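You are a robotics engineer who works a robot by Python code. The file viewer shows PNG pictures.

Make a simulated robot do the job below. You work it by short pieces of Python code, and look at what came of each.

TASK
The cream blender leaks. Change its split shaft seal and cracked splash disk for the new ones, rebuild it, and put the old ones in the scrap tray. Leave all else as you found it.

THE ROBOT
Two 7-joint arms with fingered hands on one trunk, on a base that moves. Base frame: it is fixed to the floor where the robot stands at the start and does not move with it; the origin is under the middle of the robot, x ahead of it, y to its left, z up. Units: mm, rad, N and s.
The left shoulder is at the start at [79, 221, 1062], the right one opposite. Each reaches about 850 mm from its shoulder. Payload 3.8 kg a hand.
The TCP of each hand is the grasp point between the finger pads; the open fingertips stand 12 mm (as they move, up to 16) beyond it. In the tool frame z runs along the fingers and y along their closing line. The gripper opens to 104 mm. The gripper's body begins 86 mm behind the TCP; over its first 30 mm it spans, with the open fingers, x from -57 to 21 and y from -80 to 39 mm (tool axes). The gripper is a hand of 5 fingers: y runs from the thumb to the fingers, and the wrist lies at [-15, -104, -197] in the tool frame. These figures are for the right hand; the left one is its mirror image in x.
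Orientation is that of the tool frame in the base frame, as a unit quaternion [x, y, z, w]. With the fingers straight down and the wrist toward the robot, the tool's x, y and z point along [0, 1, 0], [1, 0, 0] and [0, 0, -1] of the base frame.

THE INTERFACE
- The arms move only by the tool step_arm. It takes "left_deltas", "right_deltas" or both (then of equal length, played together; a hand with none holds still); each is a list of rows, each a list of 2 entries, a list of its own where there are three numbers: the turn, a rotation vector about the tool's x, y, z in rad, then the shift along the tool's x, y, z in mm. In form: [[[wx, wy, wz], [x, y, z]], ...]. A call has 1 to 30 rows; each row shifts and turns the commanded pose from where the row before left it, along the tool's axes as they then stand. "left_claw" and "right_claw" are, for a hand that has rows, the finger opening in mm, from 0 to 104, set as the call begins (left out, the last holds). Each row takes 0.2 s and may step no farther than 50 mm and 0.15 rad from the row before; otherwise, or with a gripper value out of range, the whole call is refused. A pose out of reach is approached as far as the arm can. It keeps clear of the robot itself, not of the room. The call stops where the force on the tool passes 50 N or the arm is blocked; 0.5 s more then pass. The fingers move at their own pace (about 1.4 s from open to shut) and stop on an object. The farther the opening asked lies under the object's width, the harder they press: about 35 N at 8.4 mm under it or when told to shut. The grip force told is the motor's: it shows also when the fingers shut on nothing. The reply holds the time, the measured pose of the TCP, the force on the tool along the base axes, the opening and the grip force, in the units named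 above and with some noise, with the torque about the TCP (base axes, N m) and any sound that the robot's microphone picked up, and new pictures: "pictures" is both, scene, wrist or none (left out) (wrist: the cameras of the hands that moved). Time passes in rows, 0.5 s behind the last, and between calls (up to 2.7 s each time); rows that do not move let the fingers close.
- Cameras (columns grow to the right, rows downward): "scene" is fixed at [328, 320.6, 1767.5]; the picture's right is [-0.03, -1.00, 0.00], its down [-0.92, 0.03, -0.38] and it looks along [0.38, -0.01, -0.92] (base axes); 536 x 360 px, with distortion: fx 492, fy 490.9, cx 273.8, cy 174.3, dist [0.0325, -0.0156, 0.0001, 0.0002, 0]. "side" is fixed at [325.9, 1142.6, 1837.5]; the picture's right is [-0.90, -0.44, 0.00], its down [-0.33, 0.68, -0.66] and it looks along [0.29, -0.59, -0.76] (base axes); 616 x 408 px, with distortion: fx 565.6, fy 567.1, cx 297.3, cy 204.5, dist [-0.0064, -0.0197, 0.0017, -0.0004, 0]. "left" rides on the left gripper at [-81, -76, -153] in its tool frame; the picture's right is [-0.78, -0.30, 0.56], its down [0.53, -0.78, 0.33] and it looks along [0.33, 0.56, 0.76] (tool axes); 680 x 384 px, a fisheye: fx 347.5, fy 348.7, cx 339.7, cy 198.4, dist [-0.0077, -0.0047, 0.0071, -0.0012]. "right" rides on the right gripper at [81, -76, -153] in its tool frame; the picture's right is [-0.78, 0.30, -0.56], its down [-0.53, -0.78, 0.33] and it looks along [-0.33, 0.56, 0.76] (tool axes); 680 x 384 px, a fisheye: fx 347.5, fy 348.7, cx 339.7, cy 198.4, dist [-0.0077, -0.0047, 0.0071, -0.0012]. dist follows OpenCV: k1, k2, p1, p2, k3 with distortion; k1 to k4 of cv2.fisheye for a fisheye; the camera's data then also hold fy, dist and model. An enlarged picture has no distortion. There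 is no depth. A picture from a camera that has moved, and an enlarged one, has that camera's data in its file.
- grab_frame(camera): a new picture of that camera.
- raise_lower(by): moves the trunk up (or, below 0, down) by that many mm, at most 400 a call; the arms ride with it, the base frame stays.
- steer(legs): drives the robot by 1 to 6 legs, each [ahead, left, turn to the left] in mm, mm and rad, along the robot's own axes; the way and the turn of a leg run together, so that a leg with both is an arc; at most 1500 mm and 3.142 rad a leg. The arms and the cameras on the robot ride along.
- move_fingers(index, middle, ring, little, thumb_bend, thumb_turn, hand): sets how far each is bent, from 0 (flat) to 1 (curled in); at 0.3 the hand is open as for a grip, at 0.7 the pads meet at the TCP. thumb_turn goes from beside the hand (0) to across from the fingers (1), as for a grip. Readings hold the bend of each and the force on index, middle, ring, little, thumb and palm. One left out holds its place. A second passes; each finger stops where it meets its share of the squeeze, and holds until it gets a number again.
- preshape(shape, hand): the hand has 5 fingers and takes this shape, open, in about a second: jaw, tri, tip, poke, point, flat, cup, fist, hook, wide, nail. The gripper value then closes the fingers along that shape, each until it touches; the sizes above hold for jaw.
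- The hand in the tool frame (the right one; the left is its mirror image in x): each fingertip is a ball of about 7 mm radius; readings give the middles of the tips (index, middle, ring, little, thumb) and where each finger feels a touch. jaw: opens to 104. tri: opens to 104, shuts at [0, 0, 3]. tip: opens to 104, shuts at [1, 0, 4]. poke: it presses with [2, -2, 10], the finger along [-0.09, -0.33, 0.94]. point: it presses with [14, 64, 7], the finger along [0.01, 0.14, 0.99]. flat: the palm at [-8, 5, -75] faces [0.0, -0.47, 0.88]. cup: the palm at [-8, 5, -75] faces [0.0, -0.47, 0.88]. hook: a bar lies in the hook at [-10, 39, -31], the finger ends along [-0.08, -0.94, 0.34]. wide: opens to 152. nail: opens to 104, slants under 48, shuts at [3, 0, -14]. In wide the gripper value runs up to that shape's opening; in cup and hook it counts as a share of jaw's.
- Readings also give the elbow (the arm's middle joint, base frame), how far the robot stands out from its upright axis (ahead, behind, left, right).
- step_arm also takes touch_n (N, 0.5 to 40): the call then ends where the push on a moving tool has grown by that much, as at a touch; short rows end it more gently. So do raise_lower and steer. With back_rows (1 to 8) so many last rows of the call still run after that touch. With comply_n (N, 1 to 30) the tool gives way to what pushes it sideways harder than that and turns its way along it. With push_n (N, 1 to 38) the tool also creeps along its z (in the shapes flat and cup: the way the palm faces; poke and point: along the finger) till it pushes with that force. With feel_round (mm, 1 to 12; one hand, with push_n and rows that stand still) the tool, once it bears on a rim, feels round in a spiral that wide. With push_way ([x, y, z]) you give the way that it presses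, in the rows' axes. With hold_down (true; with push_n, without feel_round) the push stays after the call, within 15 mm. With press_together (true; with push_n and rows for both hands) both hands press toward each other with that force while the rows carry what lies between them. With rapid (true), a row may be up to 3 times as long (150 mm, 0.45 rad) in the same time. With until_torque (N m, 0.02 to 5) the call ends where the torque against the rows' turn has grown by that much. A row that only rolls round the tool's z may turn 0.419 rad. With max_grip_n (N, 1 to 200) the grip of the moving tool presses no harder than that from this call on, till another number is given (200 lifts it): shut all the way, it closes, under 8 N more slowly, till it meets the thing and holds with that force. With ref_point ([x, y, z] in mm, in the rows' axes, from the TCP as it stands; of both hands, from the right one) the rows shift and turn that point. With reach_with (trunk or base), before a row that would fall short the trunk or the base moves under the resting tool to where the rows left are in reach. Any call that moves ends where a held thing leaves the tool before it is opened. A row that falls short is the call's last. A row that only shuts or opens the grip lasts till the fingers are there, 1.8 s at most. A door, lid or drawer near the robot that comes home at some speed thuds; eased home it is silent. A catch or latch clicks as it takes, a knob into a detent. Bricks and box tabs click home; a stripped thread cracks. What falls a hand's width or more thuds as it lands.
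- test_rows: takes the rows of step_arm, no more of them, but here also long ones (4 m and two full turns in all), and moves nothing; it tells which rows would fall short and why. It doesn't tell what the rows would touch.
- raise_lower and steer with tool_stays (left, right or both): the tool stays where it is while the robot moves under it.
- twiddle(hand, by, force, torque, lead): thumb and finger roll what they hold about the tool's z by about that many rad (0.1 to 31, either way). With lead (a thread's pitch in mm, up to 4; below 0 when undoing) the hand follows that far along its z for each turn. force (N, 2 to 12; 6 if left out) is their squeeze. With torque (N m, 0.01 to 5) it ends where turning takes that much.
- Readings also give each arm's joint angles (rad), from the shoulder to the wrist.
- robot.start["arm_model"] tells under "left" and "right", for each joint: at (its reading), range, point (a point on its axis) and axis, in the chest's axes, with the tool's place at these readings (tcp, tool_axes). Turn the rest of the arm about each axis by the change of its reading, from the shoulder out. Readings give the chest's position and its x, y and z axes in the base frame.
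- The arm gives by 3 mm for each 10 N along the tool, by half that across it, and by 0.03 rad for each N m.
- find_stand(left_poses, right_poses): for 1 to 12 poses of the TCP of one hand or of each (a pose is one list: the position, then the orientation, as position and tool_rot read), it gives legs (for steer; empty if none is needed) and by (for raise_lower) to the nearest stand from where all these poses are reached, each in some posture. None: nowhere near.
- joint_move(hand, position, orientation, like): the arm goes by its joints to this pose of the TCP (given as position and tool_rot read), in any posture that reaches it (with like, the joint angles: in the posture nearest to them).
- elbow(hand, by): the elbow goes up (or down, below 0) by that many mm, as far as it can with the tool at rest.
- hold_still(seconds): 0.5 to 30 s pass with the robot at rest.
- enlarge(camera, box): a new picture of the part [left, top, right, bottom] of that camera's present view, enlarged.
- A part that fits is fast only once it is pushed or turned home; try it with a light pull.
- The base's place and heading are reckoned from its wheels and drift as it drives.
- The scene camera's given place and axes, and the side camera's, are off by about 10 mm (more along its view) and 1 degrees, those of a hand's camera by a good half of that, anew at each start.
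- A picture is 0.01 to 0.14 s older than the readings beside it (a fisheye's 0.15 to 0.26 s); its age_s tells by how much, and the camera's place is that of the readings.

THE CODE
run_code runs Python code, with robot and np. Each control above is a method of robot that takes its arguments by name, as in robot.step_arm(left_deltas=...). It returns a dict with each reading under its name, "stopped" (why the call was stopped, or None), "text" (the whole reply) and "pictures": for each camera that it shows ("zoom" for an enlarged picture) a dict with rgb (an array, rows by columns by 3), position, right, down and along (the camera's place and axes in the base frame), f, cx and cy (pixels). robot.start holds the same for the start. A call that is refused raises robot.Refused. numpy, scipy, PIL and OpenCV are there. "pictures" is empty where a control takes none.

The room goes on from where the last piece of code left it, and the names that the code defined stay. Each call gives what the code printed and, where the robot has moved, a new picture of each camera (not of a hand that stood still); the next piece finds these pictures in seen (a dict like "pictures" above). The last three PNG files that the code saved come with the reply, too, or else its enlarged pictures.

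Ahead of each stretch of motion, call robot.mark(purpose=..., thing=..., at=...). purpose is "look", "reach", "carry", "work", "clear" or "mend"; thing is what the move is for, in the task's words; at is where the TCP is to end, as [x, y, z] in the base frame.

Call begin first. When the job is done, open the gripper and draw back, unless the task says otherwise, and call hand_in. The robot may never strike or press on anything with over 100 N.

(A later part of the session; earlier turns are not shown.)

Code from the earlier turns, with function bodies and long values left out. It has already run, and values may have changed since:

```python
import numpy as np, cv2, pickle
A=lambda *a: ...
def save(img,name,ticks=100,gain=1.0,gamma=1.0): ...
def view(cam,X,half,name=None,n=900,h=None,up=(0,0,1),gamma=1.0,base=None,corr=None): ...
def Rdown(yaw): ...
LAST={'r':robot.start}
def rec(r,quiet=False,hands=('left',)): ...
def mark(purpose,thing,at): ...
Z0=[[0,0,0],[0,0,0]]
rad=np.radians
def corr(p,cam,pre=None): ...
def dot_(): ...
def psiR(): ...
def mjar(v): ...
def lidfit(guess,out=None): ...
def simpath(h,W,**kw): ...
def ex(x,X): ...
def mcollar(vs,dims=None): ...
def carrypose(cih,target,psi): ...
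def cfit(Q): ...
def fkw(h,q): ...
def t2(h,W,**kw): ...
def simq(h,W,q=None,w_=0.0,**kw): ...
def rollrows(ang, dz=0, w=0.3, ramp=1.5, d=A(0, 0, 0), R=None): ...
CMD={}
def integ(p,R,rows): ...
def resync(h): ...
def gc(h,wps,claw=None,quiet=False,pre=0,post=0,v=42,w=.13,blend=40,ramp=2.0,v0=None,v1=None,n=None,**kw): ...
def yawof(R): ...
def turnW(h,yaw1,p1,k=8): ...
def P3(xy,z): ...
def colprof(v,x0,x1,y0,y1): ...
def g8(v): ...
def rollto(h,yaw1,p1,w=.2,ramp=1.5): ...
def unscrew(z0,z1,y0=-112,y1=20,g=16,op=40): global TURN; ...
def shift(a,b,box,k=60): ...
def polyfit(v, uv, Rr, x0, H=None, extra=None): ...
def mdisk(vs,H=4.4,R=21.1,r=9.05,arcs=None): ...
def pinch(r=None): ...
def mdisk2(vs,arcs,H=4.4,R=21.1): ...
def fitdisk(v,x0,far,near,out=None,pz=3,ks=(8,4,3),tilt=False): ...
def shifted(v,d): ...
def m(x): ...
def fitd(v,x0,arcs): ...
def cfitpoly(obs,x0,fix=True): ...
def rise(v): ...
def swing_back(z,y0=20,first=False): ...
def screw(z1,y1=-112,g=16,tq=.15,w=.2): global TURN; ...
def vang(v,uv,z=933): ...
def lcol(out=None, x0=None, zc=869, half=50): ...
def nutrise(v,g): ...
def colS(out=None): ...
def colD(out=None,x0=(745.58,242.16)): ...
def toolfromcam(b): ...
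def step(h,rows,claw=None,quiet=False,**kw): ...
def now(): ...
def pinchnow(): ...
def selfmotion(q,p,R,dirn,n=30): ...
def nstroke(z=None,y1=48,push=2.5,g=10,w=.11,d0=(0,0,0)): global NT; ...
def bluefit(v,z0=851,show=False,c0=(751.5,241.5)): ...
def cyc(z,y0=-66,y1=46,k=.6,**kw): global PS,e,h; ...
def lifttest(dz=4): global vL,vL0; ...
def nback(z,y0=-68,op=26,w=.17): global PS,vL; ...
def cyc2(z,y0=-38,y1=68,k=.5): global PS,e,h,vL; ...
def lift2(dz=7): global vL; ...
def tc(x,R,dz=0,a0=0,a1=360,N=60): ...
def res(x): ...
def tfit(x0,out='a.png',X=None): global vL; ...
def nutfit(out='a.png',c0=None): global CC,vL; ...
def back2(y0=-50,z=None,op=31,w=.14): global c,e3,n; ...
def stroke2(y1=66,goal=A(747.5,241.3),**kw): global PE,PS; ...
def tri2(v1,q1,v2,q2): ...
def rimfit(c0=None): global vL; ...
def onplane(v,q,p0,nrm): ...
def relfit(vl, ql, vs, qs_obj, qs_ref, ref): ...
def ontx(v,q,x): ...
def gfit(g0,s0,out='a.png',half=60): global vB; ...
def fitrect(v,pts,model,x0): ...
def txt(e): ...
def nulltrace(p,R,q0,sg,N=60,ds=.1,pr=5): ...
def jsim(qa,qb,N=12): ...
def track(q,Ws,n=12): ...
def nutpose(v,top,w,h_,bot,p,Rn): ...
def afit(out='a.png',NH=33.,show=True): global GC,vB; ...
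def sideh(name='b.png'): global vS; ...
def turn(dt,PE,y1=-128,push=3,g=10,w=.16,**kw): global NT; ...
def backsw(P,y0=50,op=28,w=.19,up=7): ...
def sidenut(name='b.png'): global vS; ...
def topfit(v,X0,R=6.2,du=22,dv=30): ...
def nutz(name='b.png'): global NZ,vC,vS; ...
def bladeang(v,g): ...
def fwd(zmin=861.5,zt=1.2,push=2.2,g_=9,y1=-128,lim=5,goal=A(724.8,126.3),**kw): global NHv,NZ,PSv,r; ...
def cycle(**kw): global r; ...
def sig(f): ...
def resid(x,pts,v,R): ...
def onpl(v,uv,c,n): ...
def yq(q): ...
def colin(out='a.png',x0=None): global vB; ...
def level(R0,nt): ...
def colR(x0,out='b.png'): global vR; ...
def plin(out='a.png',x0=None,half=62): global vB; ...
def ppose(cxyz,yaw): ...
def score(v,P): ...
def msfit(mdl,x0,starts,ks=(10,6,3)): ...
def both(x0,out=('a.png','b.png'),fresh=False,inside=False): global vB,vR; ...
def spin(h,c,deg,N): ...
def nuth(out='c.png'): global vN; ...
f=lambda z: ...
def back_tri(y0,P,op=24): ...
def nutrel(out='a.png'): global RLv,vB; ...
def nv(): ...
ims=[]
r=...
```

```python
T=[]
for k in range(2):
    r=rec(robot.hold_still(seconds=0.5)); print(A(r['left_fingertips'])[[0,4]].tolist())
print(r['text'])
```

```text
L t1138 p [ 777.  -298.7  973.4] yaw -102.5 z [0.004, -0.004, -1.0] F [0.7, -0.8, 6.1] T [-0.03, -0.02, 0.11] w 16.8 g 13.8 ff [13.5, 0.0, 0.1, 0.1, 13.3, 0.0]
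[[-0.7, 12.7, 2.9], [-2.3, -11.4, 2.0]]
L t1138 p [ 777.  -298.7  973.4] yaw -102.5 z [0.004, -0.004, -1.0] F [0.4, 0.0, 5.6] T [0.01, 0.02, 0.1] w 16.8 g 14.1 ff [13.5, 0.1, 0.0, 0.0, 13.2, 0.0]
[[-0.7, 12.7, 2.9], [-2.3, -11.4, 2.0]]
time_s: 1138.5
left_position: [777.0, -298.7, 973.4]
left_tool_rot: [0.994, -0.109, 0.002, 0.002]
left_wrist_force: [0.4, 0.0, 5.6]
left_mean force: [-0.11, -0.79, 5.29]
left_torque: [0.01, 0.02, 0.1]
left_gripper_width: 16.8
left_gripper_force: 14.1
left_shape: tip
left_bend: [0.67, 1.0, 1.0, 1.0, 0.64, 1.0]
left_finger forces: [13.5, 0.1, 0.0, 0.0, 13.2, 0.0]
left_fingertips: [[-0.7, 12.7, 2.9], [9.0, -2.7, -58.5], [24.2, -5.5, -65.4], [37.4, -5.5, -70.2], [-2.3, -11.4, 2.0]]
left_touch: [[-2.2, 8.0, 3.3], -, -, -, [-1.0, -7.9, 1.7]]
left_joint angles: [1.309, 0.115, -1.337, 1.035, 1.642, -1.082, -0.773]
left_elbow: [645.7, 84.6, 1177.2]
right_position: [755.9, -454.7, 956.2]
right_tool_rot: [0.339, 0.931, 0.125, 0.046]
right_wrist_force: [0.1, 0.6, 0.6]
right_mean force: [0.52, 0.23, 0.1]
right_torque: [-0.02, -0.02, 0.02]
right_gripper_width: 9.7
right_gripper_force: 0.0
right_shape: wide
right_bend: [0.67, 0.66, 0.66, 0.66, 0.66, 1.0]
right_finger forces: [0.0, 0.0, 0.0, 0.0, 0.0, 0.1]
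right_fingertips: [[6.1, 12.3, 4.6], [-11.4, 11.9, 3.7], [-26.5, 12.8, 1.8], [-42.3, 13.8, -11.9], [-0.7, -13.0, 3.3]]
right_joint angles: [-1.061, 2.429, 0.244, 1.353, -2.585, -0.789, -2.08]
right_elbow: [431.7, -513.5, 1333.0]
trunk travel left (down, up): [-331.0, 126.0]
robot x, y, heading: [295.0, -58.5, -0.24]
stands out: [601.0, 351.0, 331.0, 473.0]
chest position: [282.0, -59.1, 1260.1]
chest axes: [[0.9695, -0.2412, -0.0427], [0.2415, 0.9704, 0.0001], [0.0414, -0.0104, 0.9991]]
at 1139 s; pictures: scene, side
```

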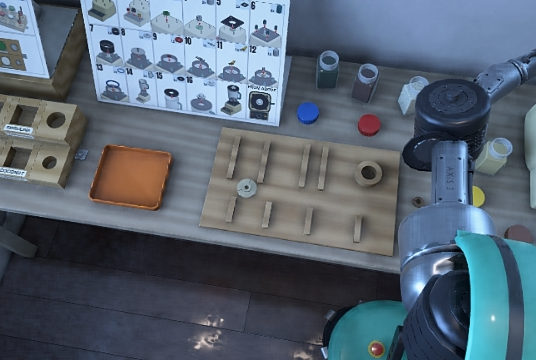

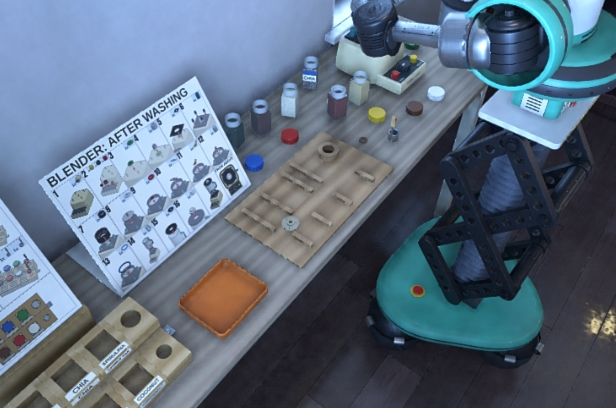

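```python
ims=[nv()]
p0,R0=CMD['left']
r=step('left',[Z0]+spin('left',p0[:2],-14,3)+[Z0]*2,claw=0,max_grip_n=19,push_n=8); print(A(r['left_fingertips'])[[0,4]].tolist(),r.get('left_touch'), r.get('sound'))
ims.append(nv()); save(np.hstack(ims),'c.png')
e=nutrel()
```

```text
L t1140 p [ 772.4 -304.6  969.9] yaw -117.0 z [0.003, -0.005, -1.0] F [-5.9, -7.6, 9.3] T [0.05, -0.04, 0.09] w 4.3 g 18.9 ff [32.2, 0.1, 0.1, 0.1, 0.0, 0.0]
[[-4.1, -4.8, -2.0], [3.5, 10.2, -5.0]] [[-2.4, -4.8, 1.5], None, None, None, None] None
  rim [ 779.06 -298.57  964.99] nut [ 778.81 -297.28  979.09] q2.2 rel TCP [ 0.96 -8.15 -8.29] gold -1
at 1141 s; pictures: scene, left, side, c.png, a.png
```

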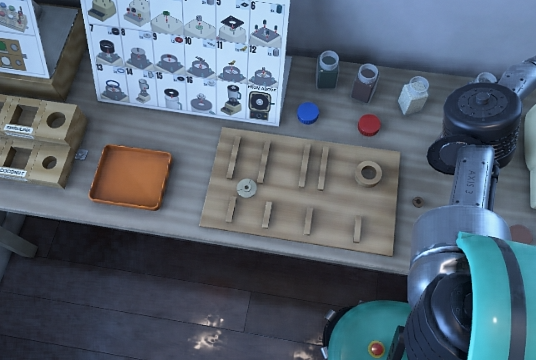

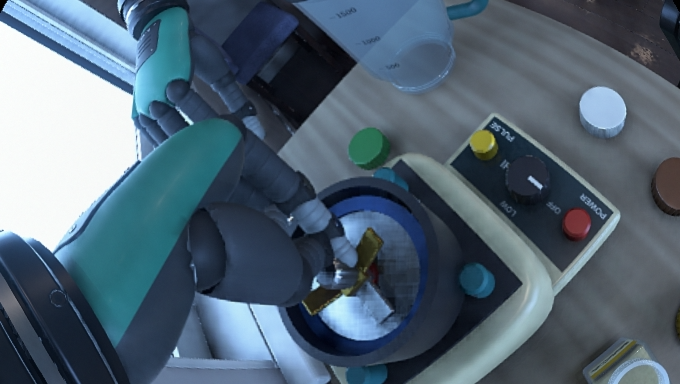

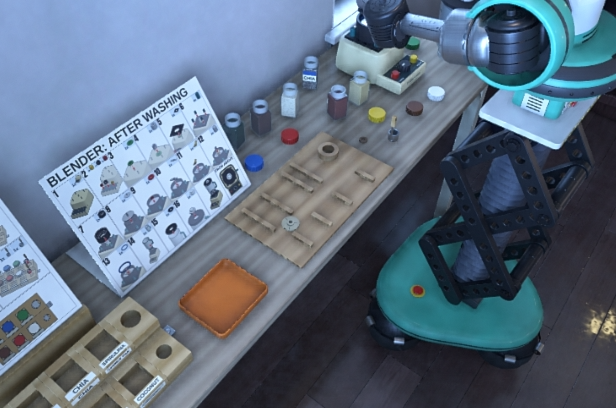

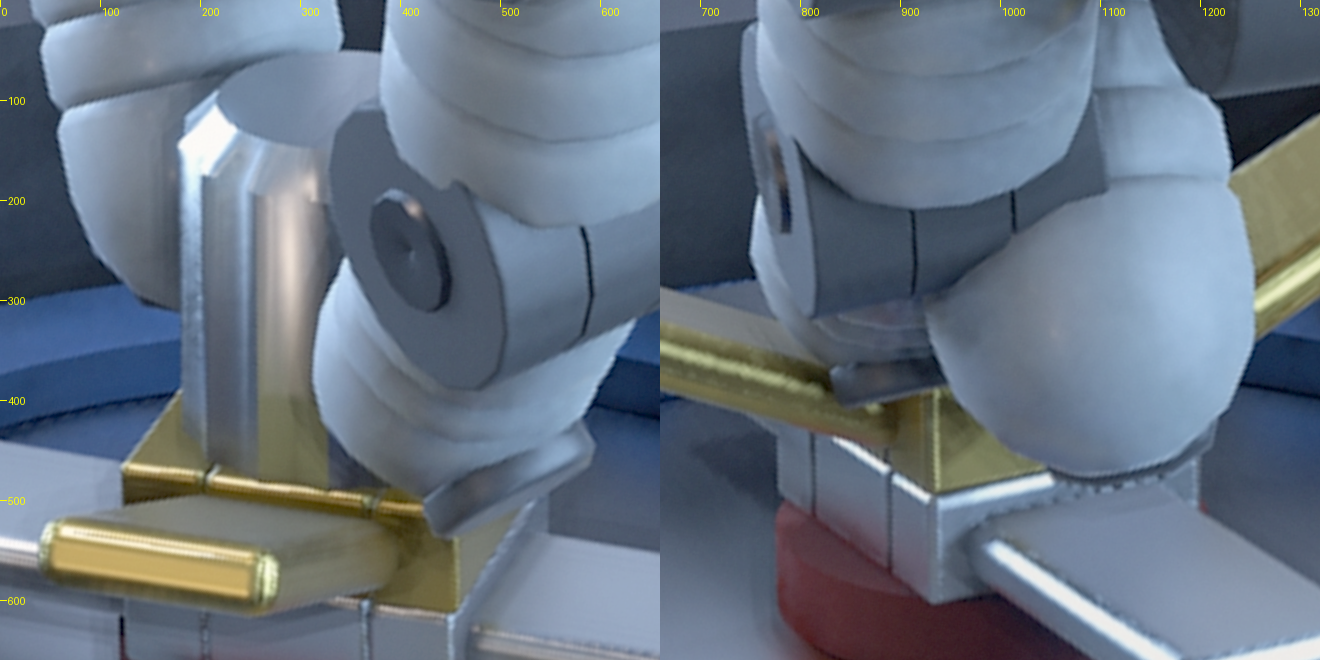

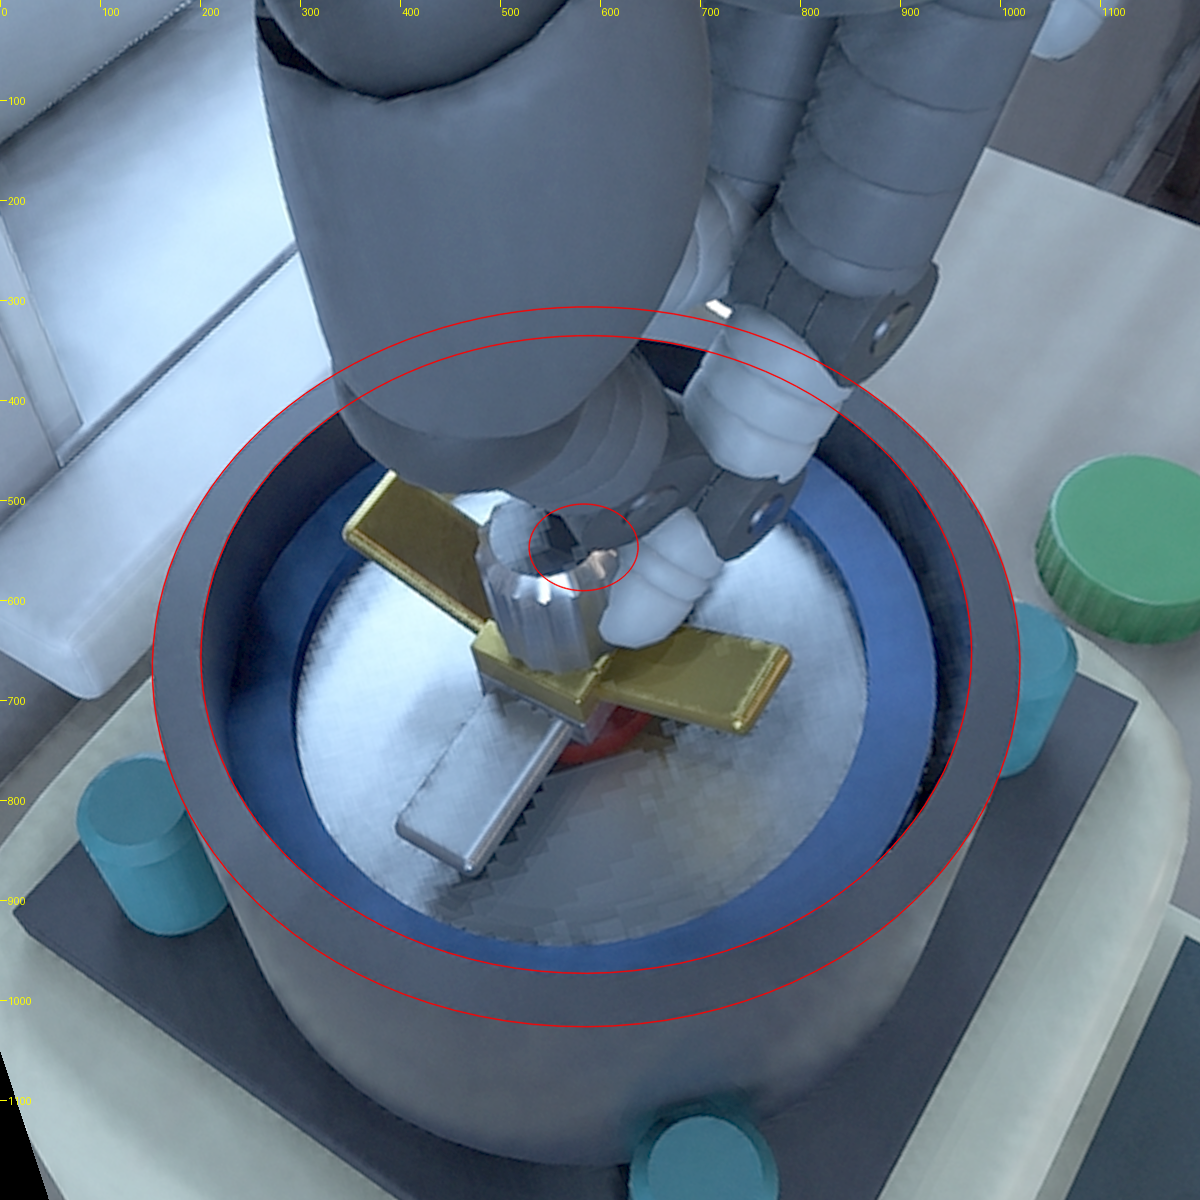

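```python
mark('mend','blade plate tipped in the collar',(775,-302,992))
print(CMD['left'][0],LAST['r']['text'][-420:])
r=step('left',[[[0.,0.,0.],[0.,1.5,-2.5]],[[0.,0.,0.],[0.,1.5,-2.5]]]); print(A(r['left_fingertips'])[[0,4]].tolist(),r.get('left_touch'))
r=rec(robot.move_fingers(index=0.60,hand='left')); print(A(r['left_fingertips'])[[0,4]].tolist(),r.get('left_touch'))
e=nutrel()
```

```text
[ 778.91 -300.2   967.73] es: [-1.061, 2.429, 0.244, 1.353, -2.585, -0.789, -2.08]
right_elbow: [431.7, -513.5, 1333.0]
left joints allow a turn about the tool's z of: [0.175, -2.793]
trunk travel left (down, up): [-331.0, 126.0]
robot x, y, heading: [294.9, -58.5, -0.24]
stands out: [612.0, 352.0, 331.0, 475.0]
chest position: [278.7, -58.9, 1259.4]
chest axes: [[0.9696, -0.2412, -0.0415], [0.2415, 0.9704, 0.0015], [0.0399, -0.0114, 0.9991]]
L t1142 p [ 771.3 -305.9  971.9] yaw -117.1 z [-0.0, -0.002, -1.0] F [-4.0, -2.0, 1.0] T [0.03, -0.02, 0.02] w 1.0 g 19.6 ff [7.6, 0.0, 0.1, 0.0, 0.0, 0.0]
   stopped: stopped in row 2 (left hand): the held thing left the tool; the commanded pose is now the measured one []
[[-4.6, -10.4, -2.9], [2.8, 12.5, -6.0]] [[-2.8, -7.3, -2.8], None, None, None, None]
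L t1143 p [ 774.  -305.   971.2] yaw -117.1 z [0.0, -0.0, -1.0] F [-0.8, -0.2, -1.1] T [0.0, -0.02, 0.0] w 2.6 g 0.1 ff [0.0, 0.0, 0.0, 0.0, 0.0, 0.1]
[[-4.5, 1.4, -0.3], [1.9, 14.3, -7.0]] None
  rim [ 780.01 -299.32  964.07] nut [ 780.74 -300.29  978.17] q3.0 rel TCP [ 2.98 -5.68 -7.23] gold -22
at 1143 s; pictures: scene, side, a.png
```

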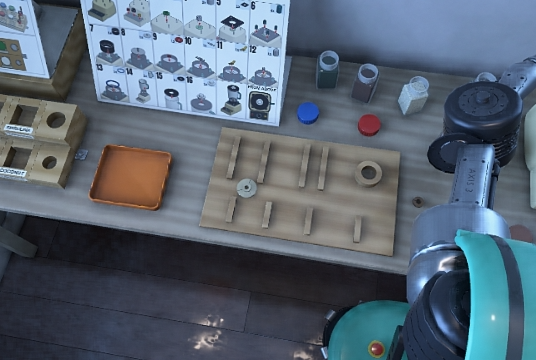

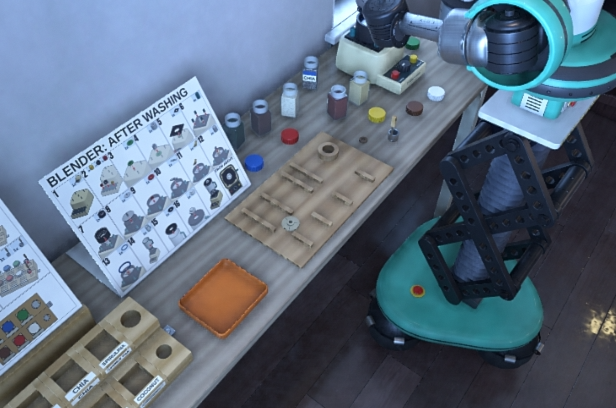

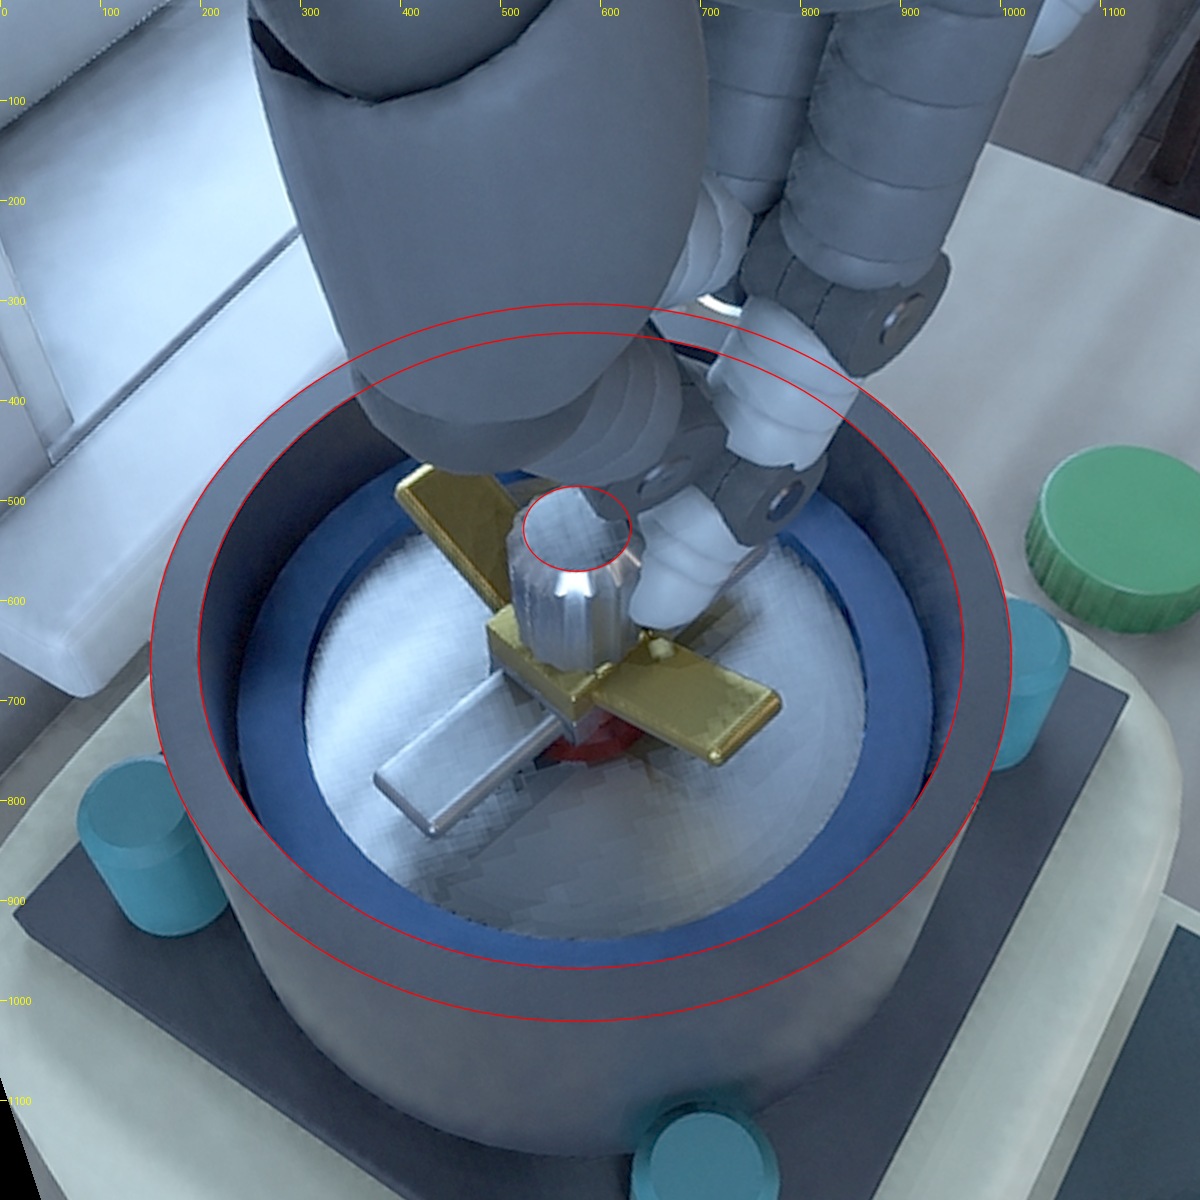

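```python
p0,R0=CMD['left']; print(p0)
r=gc('left',[(p0+A(-1,-1,24),R0)],v=6,ramp=1.2); print(r.get('left_touch'))
x,rl,rr=both([0,0,-17.2,0,0],fresh=True,inside=True)
v3=view('right',P3(rr[:2],966),22,n=1100,gamma=.6,corr=corr); save(g8(v3),'c.png')
```

```text
[ 771.9 -305.6  971.9]
L t1145 p [ 772.4 -306.7  995.2] yaw -117.1 z [-0.0, -0.002, -1.0] F [0.7, 0.0, -0.3] T [0.0, -0.01, 0.0] w 0.2 g 0.1 ff [0.1, 0.0, 0.0, 0.0, 0.0, 0.1]
None
rim L [ 779.17 -298.07  964.74] rim R [ 778.96 -296.67  964.75] gasket-rim [ -0.25  -0.42 -17.22] tilt deg [-0.16  0.09]
at 1145 s; pictures: scene, left, side, a.png, b.png, c.png
```

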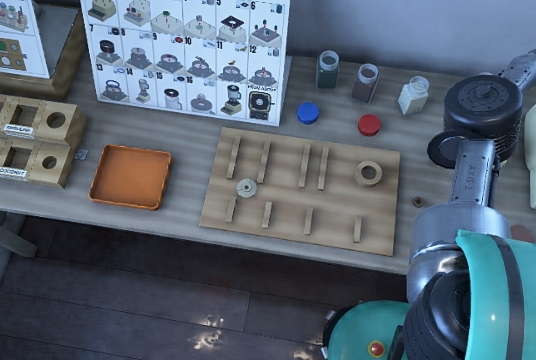

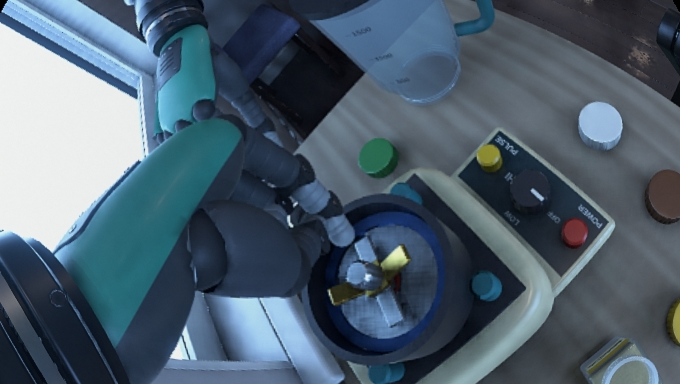

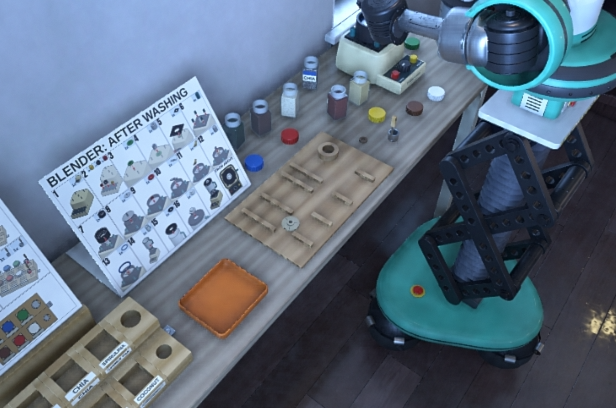

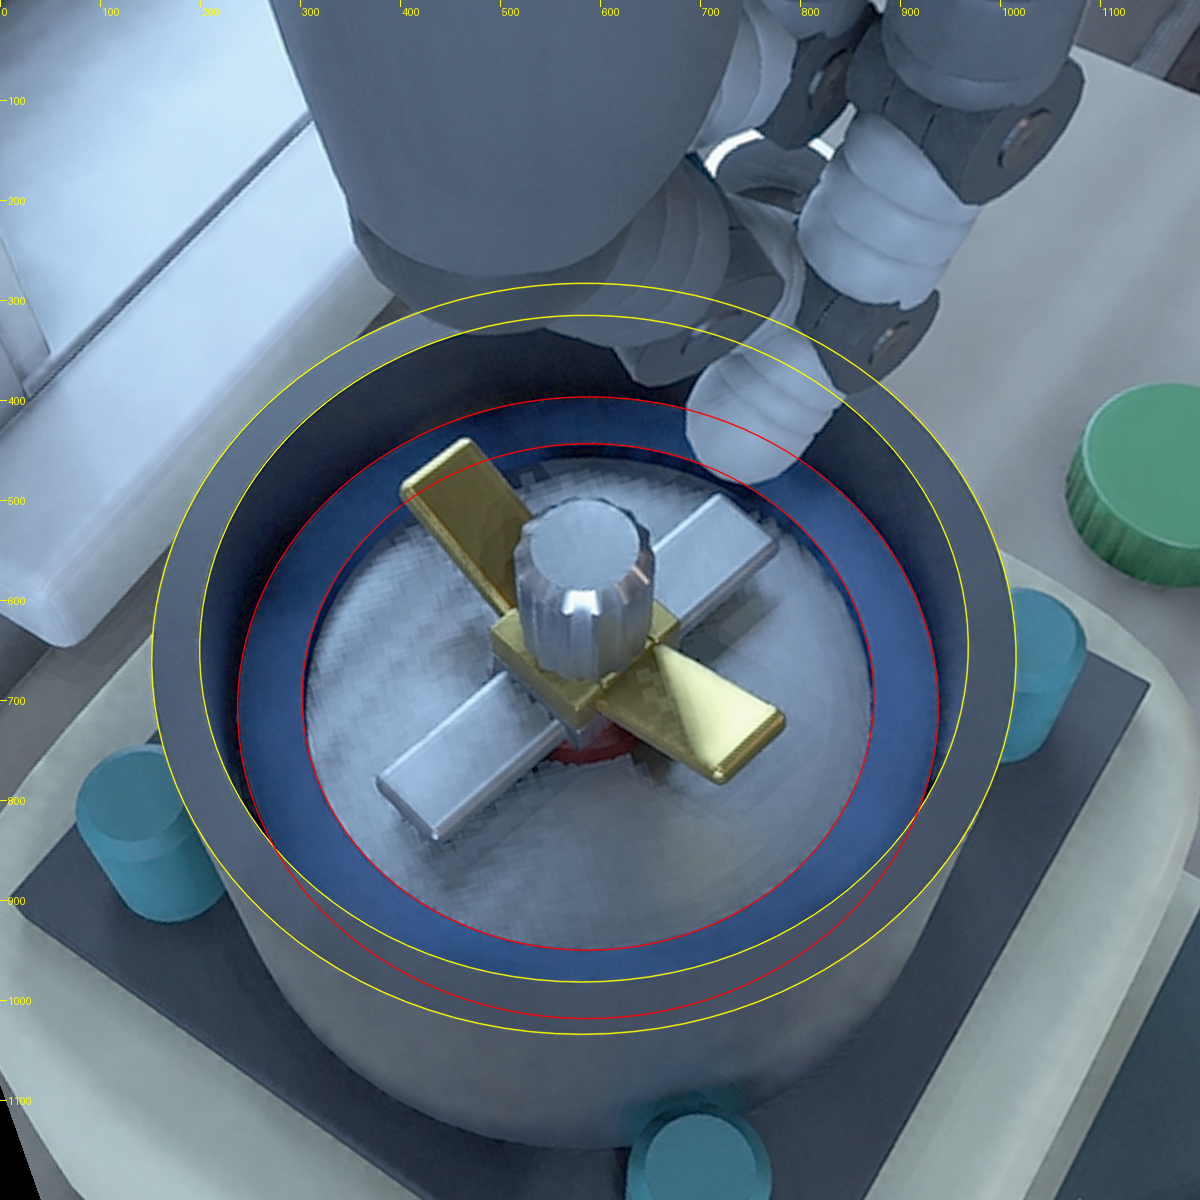

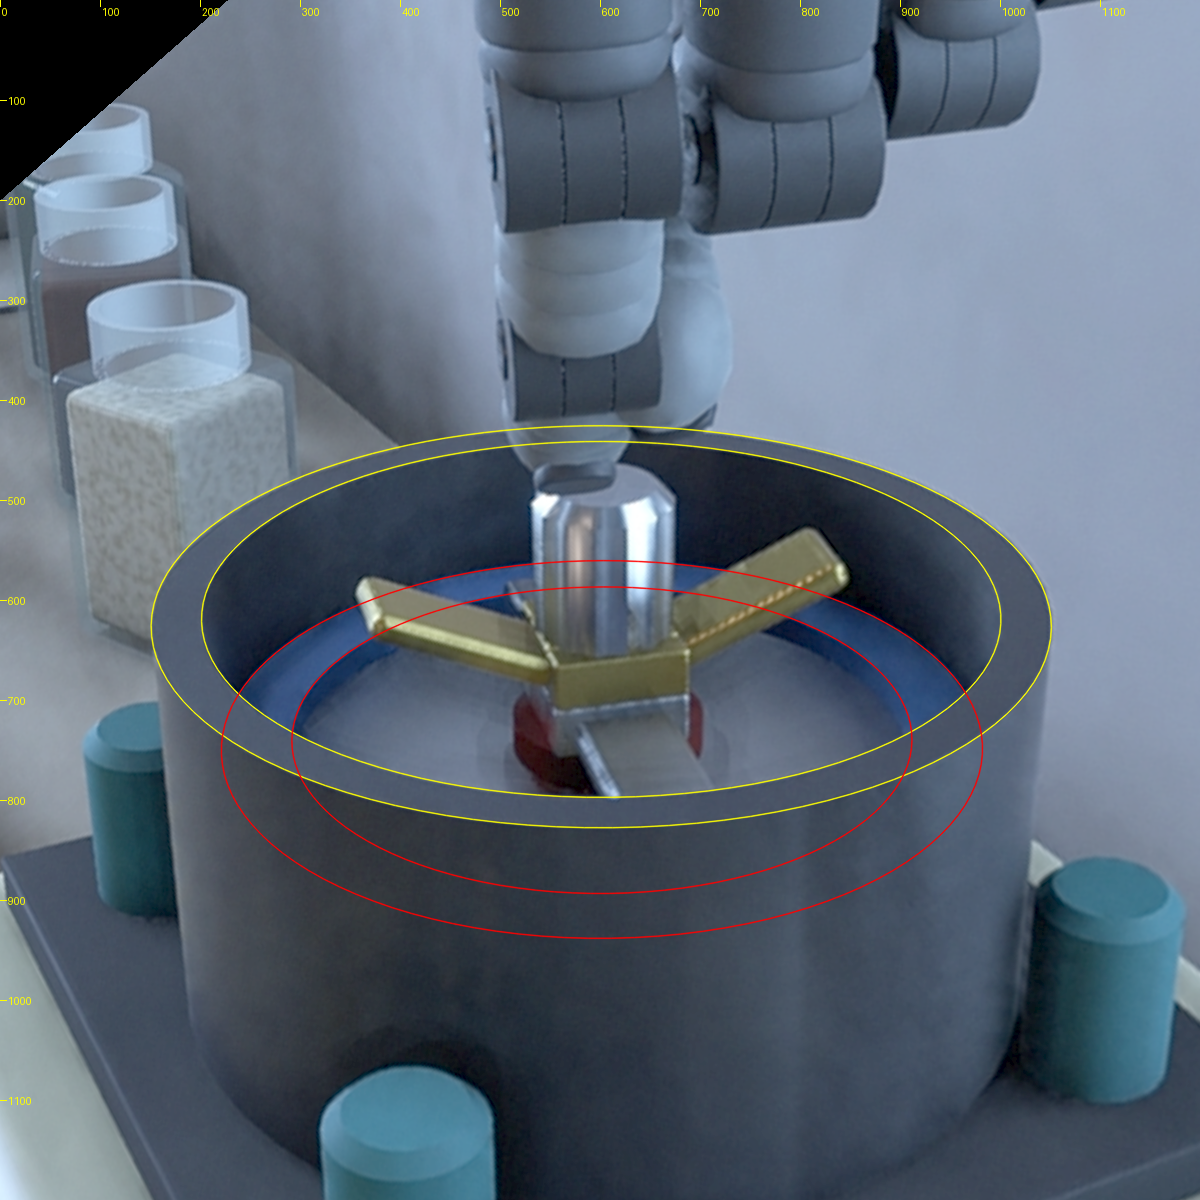

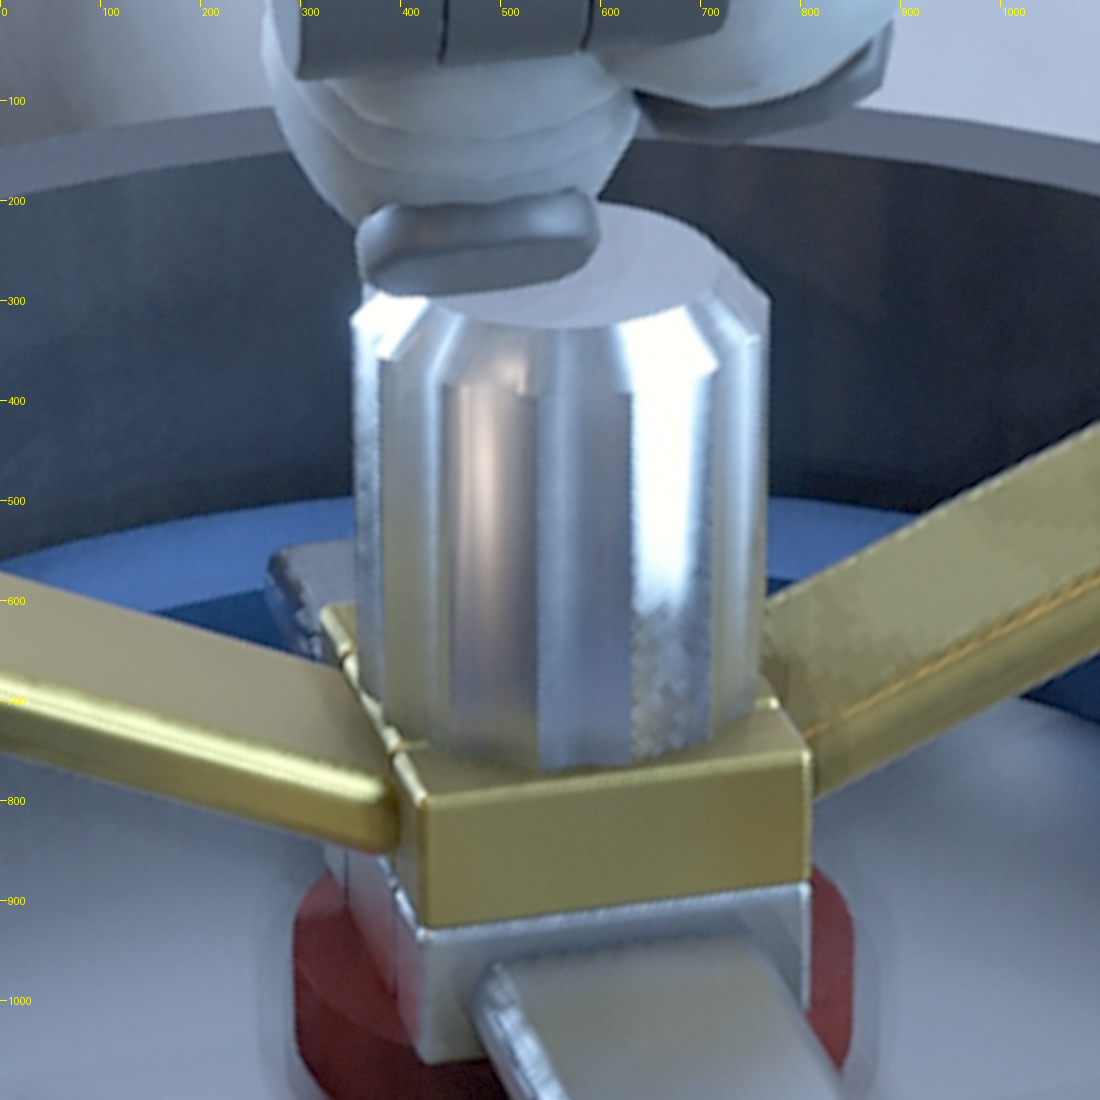

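```python
mark('work','blade nut',(778,-298,974))
r=gc('left',[(A(778,-297.8,992),Rdown(rad(-46))),(A(778,-297.8,984),Rdown(rad(-54)))],claw=25,v=5,w=.145,blend=2,ramp=1.2,post=1); print(r['left_fingertips'],r.get('left_touch'))
e=nutrel()
p,Rn=now(); p0,R0=CMD['left']; d=Rn@A(e[0]+.3,e[1]-1.3,0)
if np.linalg.norm(d)<5:
    r=gc('left',[(p0+d+A(0,0,-e[2]-3.3),Rdown(rad(-58)))],n=4,post=1); print(r['left_fingertips'],r.get('left_touch'))
    e=nutrel()
```

```text
L t1148 p [ 779.  -297.2  983.7] yaw -54.1 z [-0.001, -0.003, -1.0] F [-0.4, 0.5, 0.7] T [0.02, 0.04, 0.01] w 26.0 g 0.0 ff [0.0, 0.1, 0.0, 0.1, 0.0, 0.0]
[[0.1, 20.3, 3.7], [8.7, -4.2, -47.0], [25.3, -7.0, -55.0], [36.4, -7.9, -62.3], [0.1, -20.7, 3.2]] None
  rim [ 778.26 -298.19  964.27] nut [ 778.41 -298.92  978.37] q3.5 rel TCP [-2.24  2.43  5.12] gold -26
L t1149 p [ 780.  -300.2  976.6] yaw -57.8 z [0.0, 0.0, -1.0] F [0.0, 0.7, -0.7] T [-0.03, 0.02, 0.01] w 26.0 g 0.1 ff [0.0, 0.0, 0.0, 0.0, 0.2, 0.1]
[[0.1, 20.3, 3.7], [8.7, -4.2, -47.0], [25.3, -7.0, -55.0], [36.4, -7.9, -62.3], [0.1, -20.7, 3.2]] None
  rim [ 778.35 -298.37  964.06] nut [ 778.35 -298.96  978.16] q3.7 rel TCP [-1.01  0.75 -1.61] gold -28
at 1149 s; pictures: scene, left, side, a.png
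```

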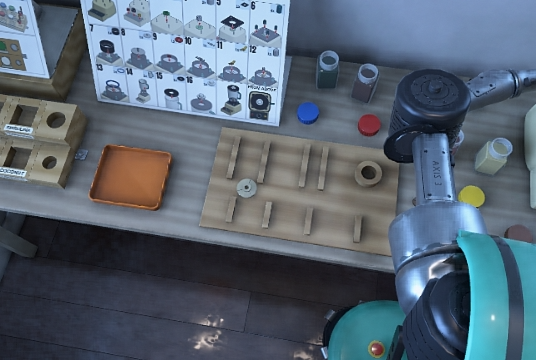

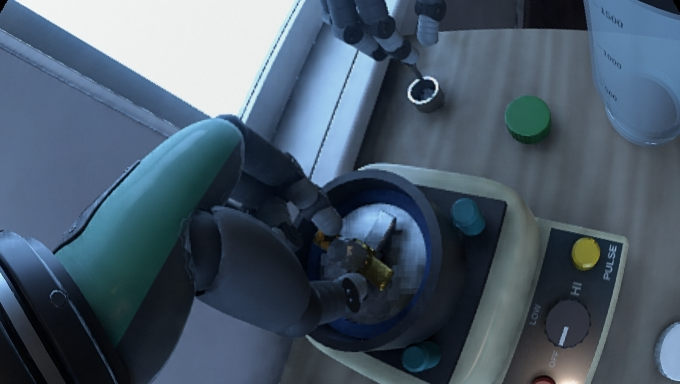

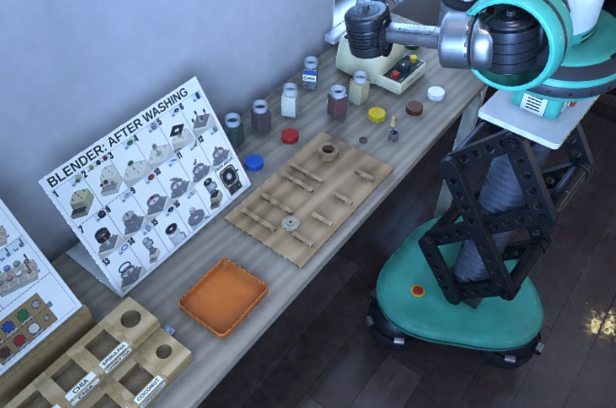

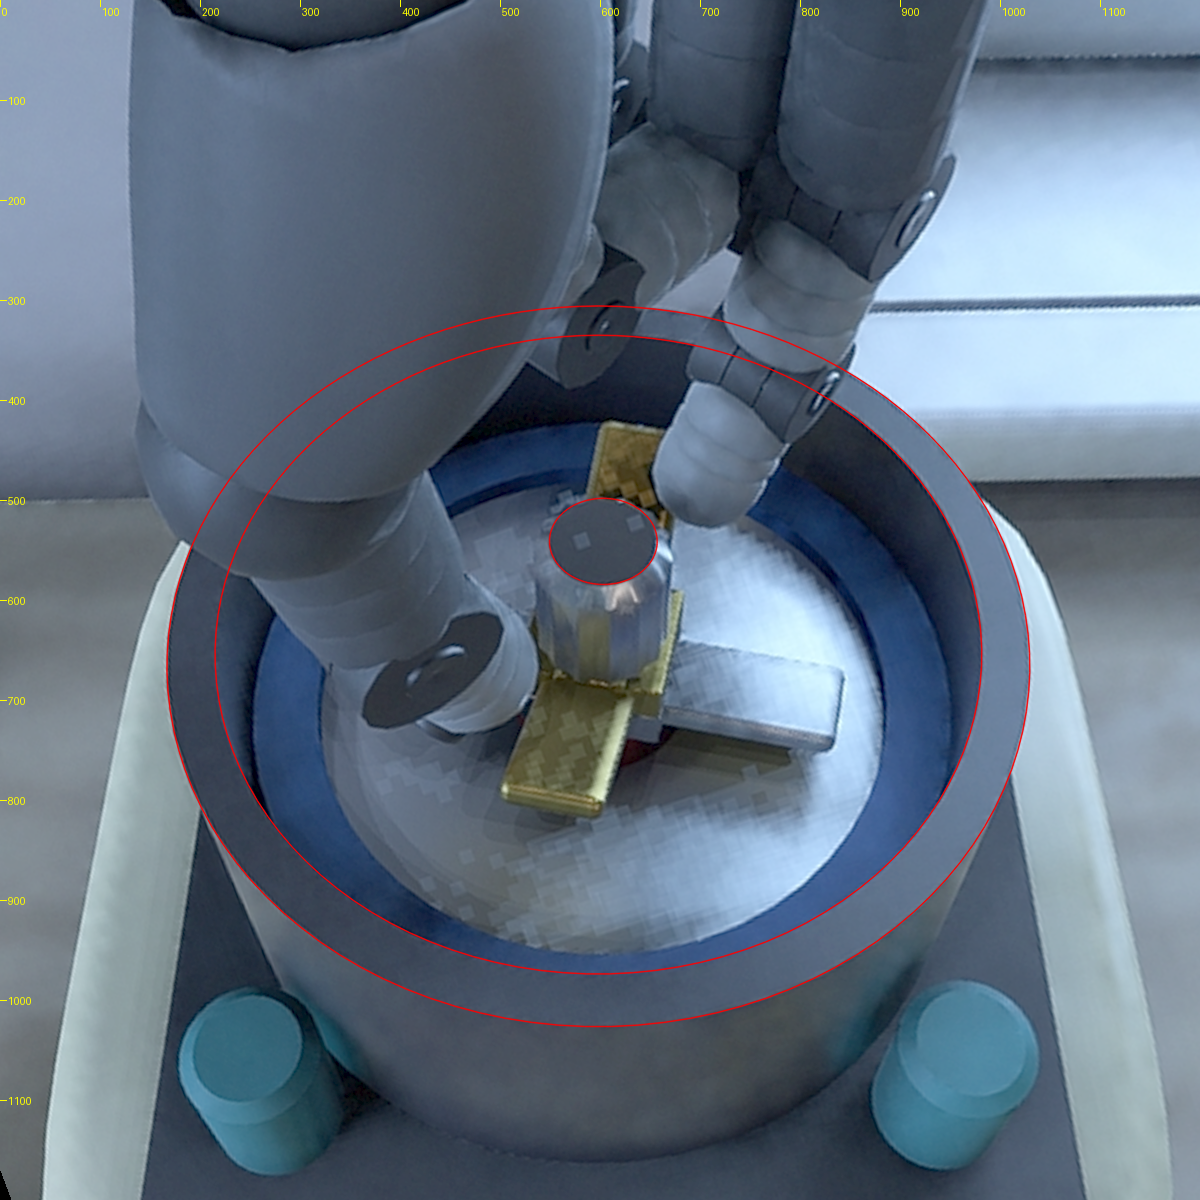

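```python
r=step('left',[[[0.,0.,.05],[-.6,-.4,2.2]],Z0],claw=18.5,max_grip_n=14); print(A(r['left_fingertips'])[[0,4]].tolist(),r.get('left_touch'))
e=nutrel()
ims=[nv()]
if abs(e[0]+.3)<1.2 and e[2]<-3:
  for k,(a,N) in enumerate(((-12,3),(-12,3))):
    p0,R0=CMD['left']
    r=step('left',([Z0]*2 if k==0 else [])+spin('left',p0[:2],a,N)+[Z0]*2,claw=0,max_grip_n=14,push_n=6); print(A(r['left_fingertips'])[[0,4]].tolist(),r.get('left_touch'))
    ims.append(nv())
    t=A(r['left_fingertips'])
    if r['stopped'] or abs(t[0,0]-t[4,0])>3 or abs(t[0,0]+t[4,0])>6 or np.hypot(*r['left_wrist_force'][:2])>3 or r['left_torque'][2]>.085: break
save(np.hstack(ims),'c.png')
```

```text
L t1150 p [ 778.3 -298.9  973.1] yaw -60.6 z [0.002, 0.001, -1.0] F [0.3, 0.2, -0.1] T [-0.02, -0.01, -0.02] w 21.7 g 13.2 ff [7.7, 0.1, 0.1, 0.0, 8.0, 0.0]
[[-0.7, 11.8, 2.3], [-0.9, -13.2, 2.4]] [[-1.1, 7.4, 2.2], None, None, None, [-0.9, -8.2, 0.5]]
  rim [ 777.54 -299.29  964.28] nut [ 777.25 -300.4   978.38] q3.7 rel TCP [ 0.11  0.99 -4.56] gold -26
L t1152 p [ 778.5 -299.4  971.8] yaw -72.8 z [0.005, -0.003, -1.0] F [0.1, 1.9, 6.0] T [0.02, 0.03, 0.02] w 16.6 g 13.9 ff [10.3, 0.0, 0.1, 0.0, 11.9, 0.0]
[[-1.2, 12.2, 2.7], [-2.4, -13.3, 1.3]] [[-0.5, 6.5, 3.3], None, None, None, [-2.1, -8.3, 2.0]]
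L t1153 p [ 778.6 -299.5  971.7] yaw -84.6 z [0.002, -0.002, -1.0] F [2.1, 0.7, 5.9] T [0.02, 0.01, 0.09] w 15.8 g 13.4 ff [11.8, 0.1, 0.1, 0.0, 12.2, 0.1]
[[-1.2, 12.2, 2.7], [-2.4, -13.3, 1.3]] [[-1.6, 7.7, 2.6], None, None, None, [-1.8, -7.6, 1.9]]
at 1153 s; pictures: scene, left, side, a.png, c.png
```

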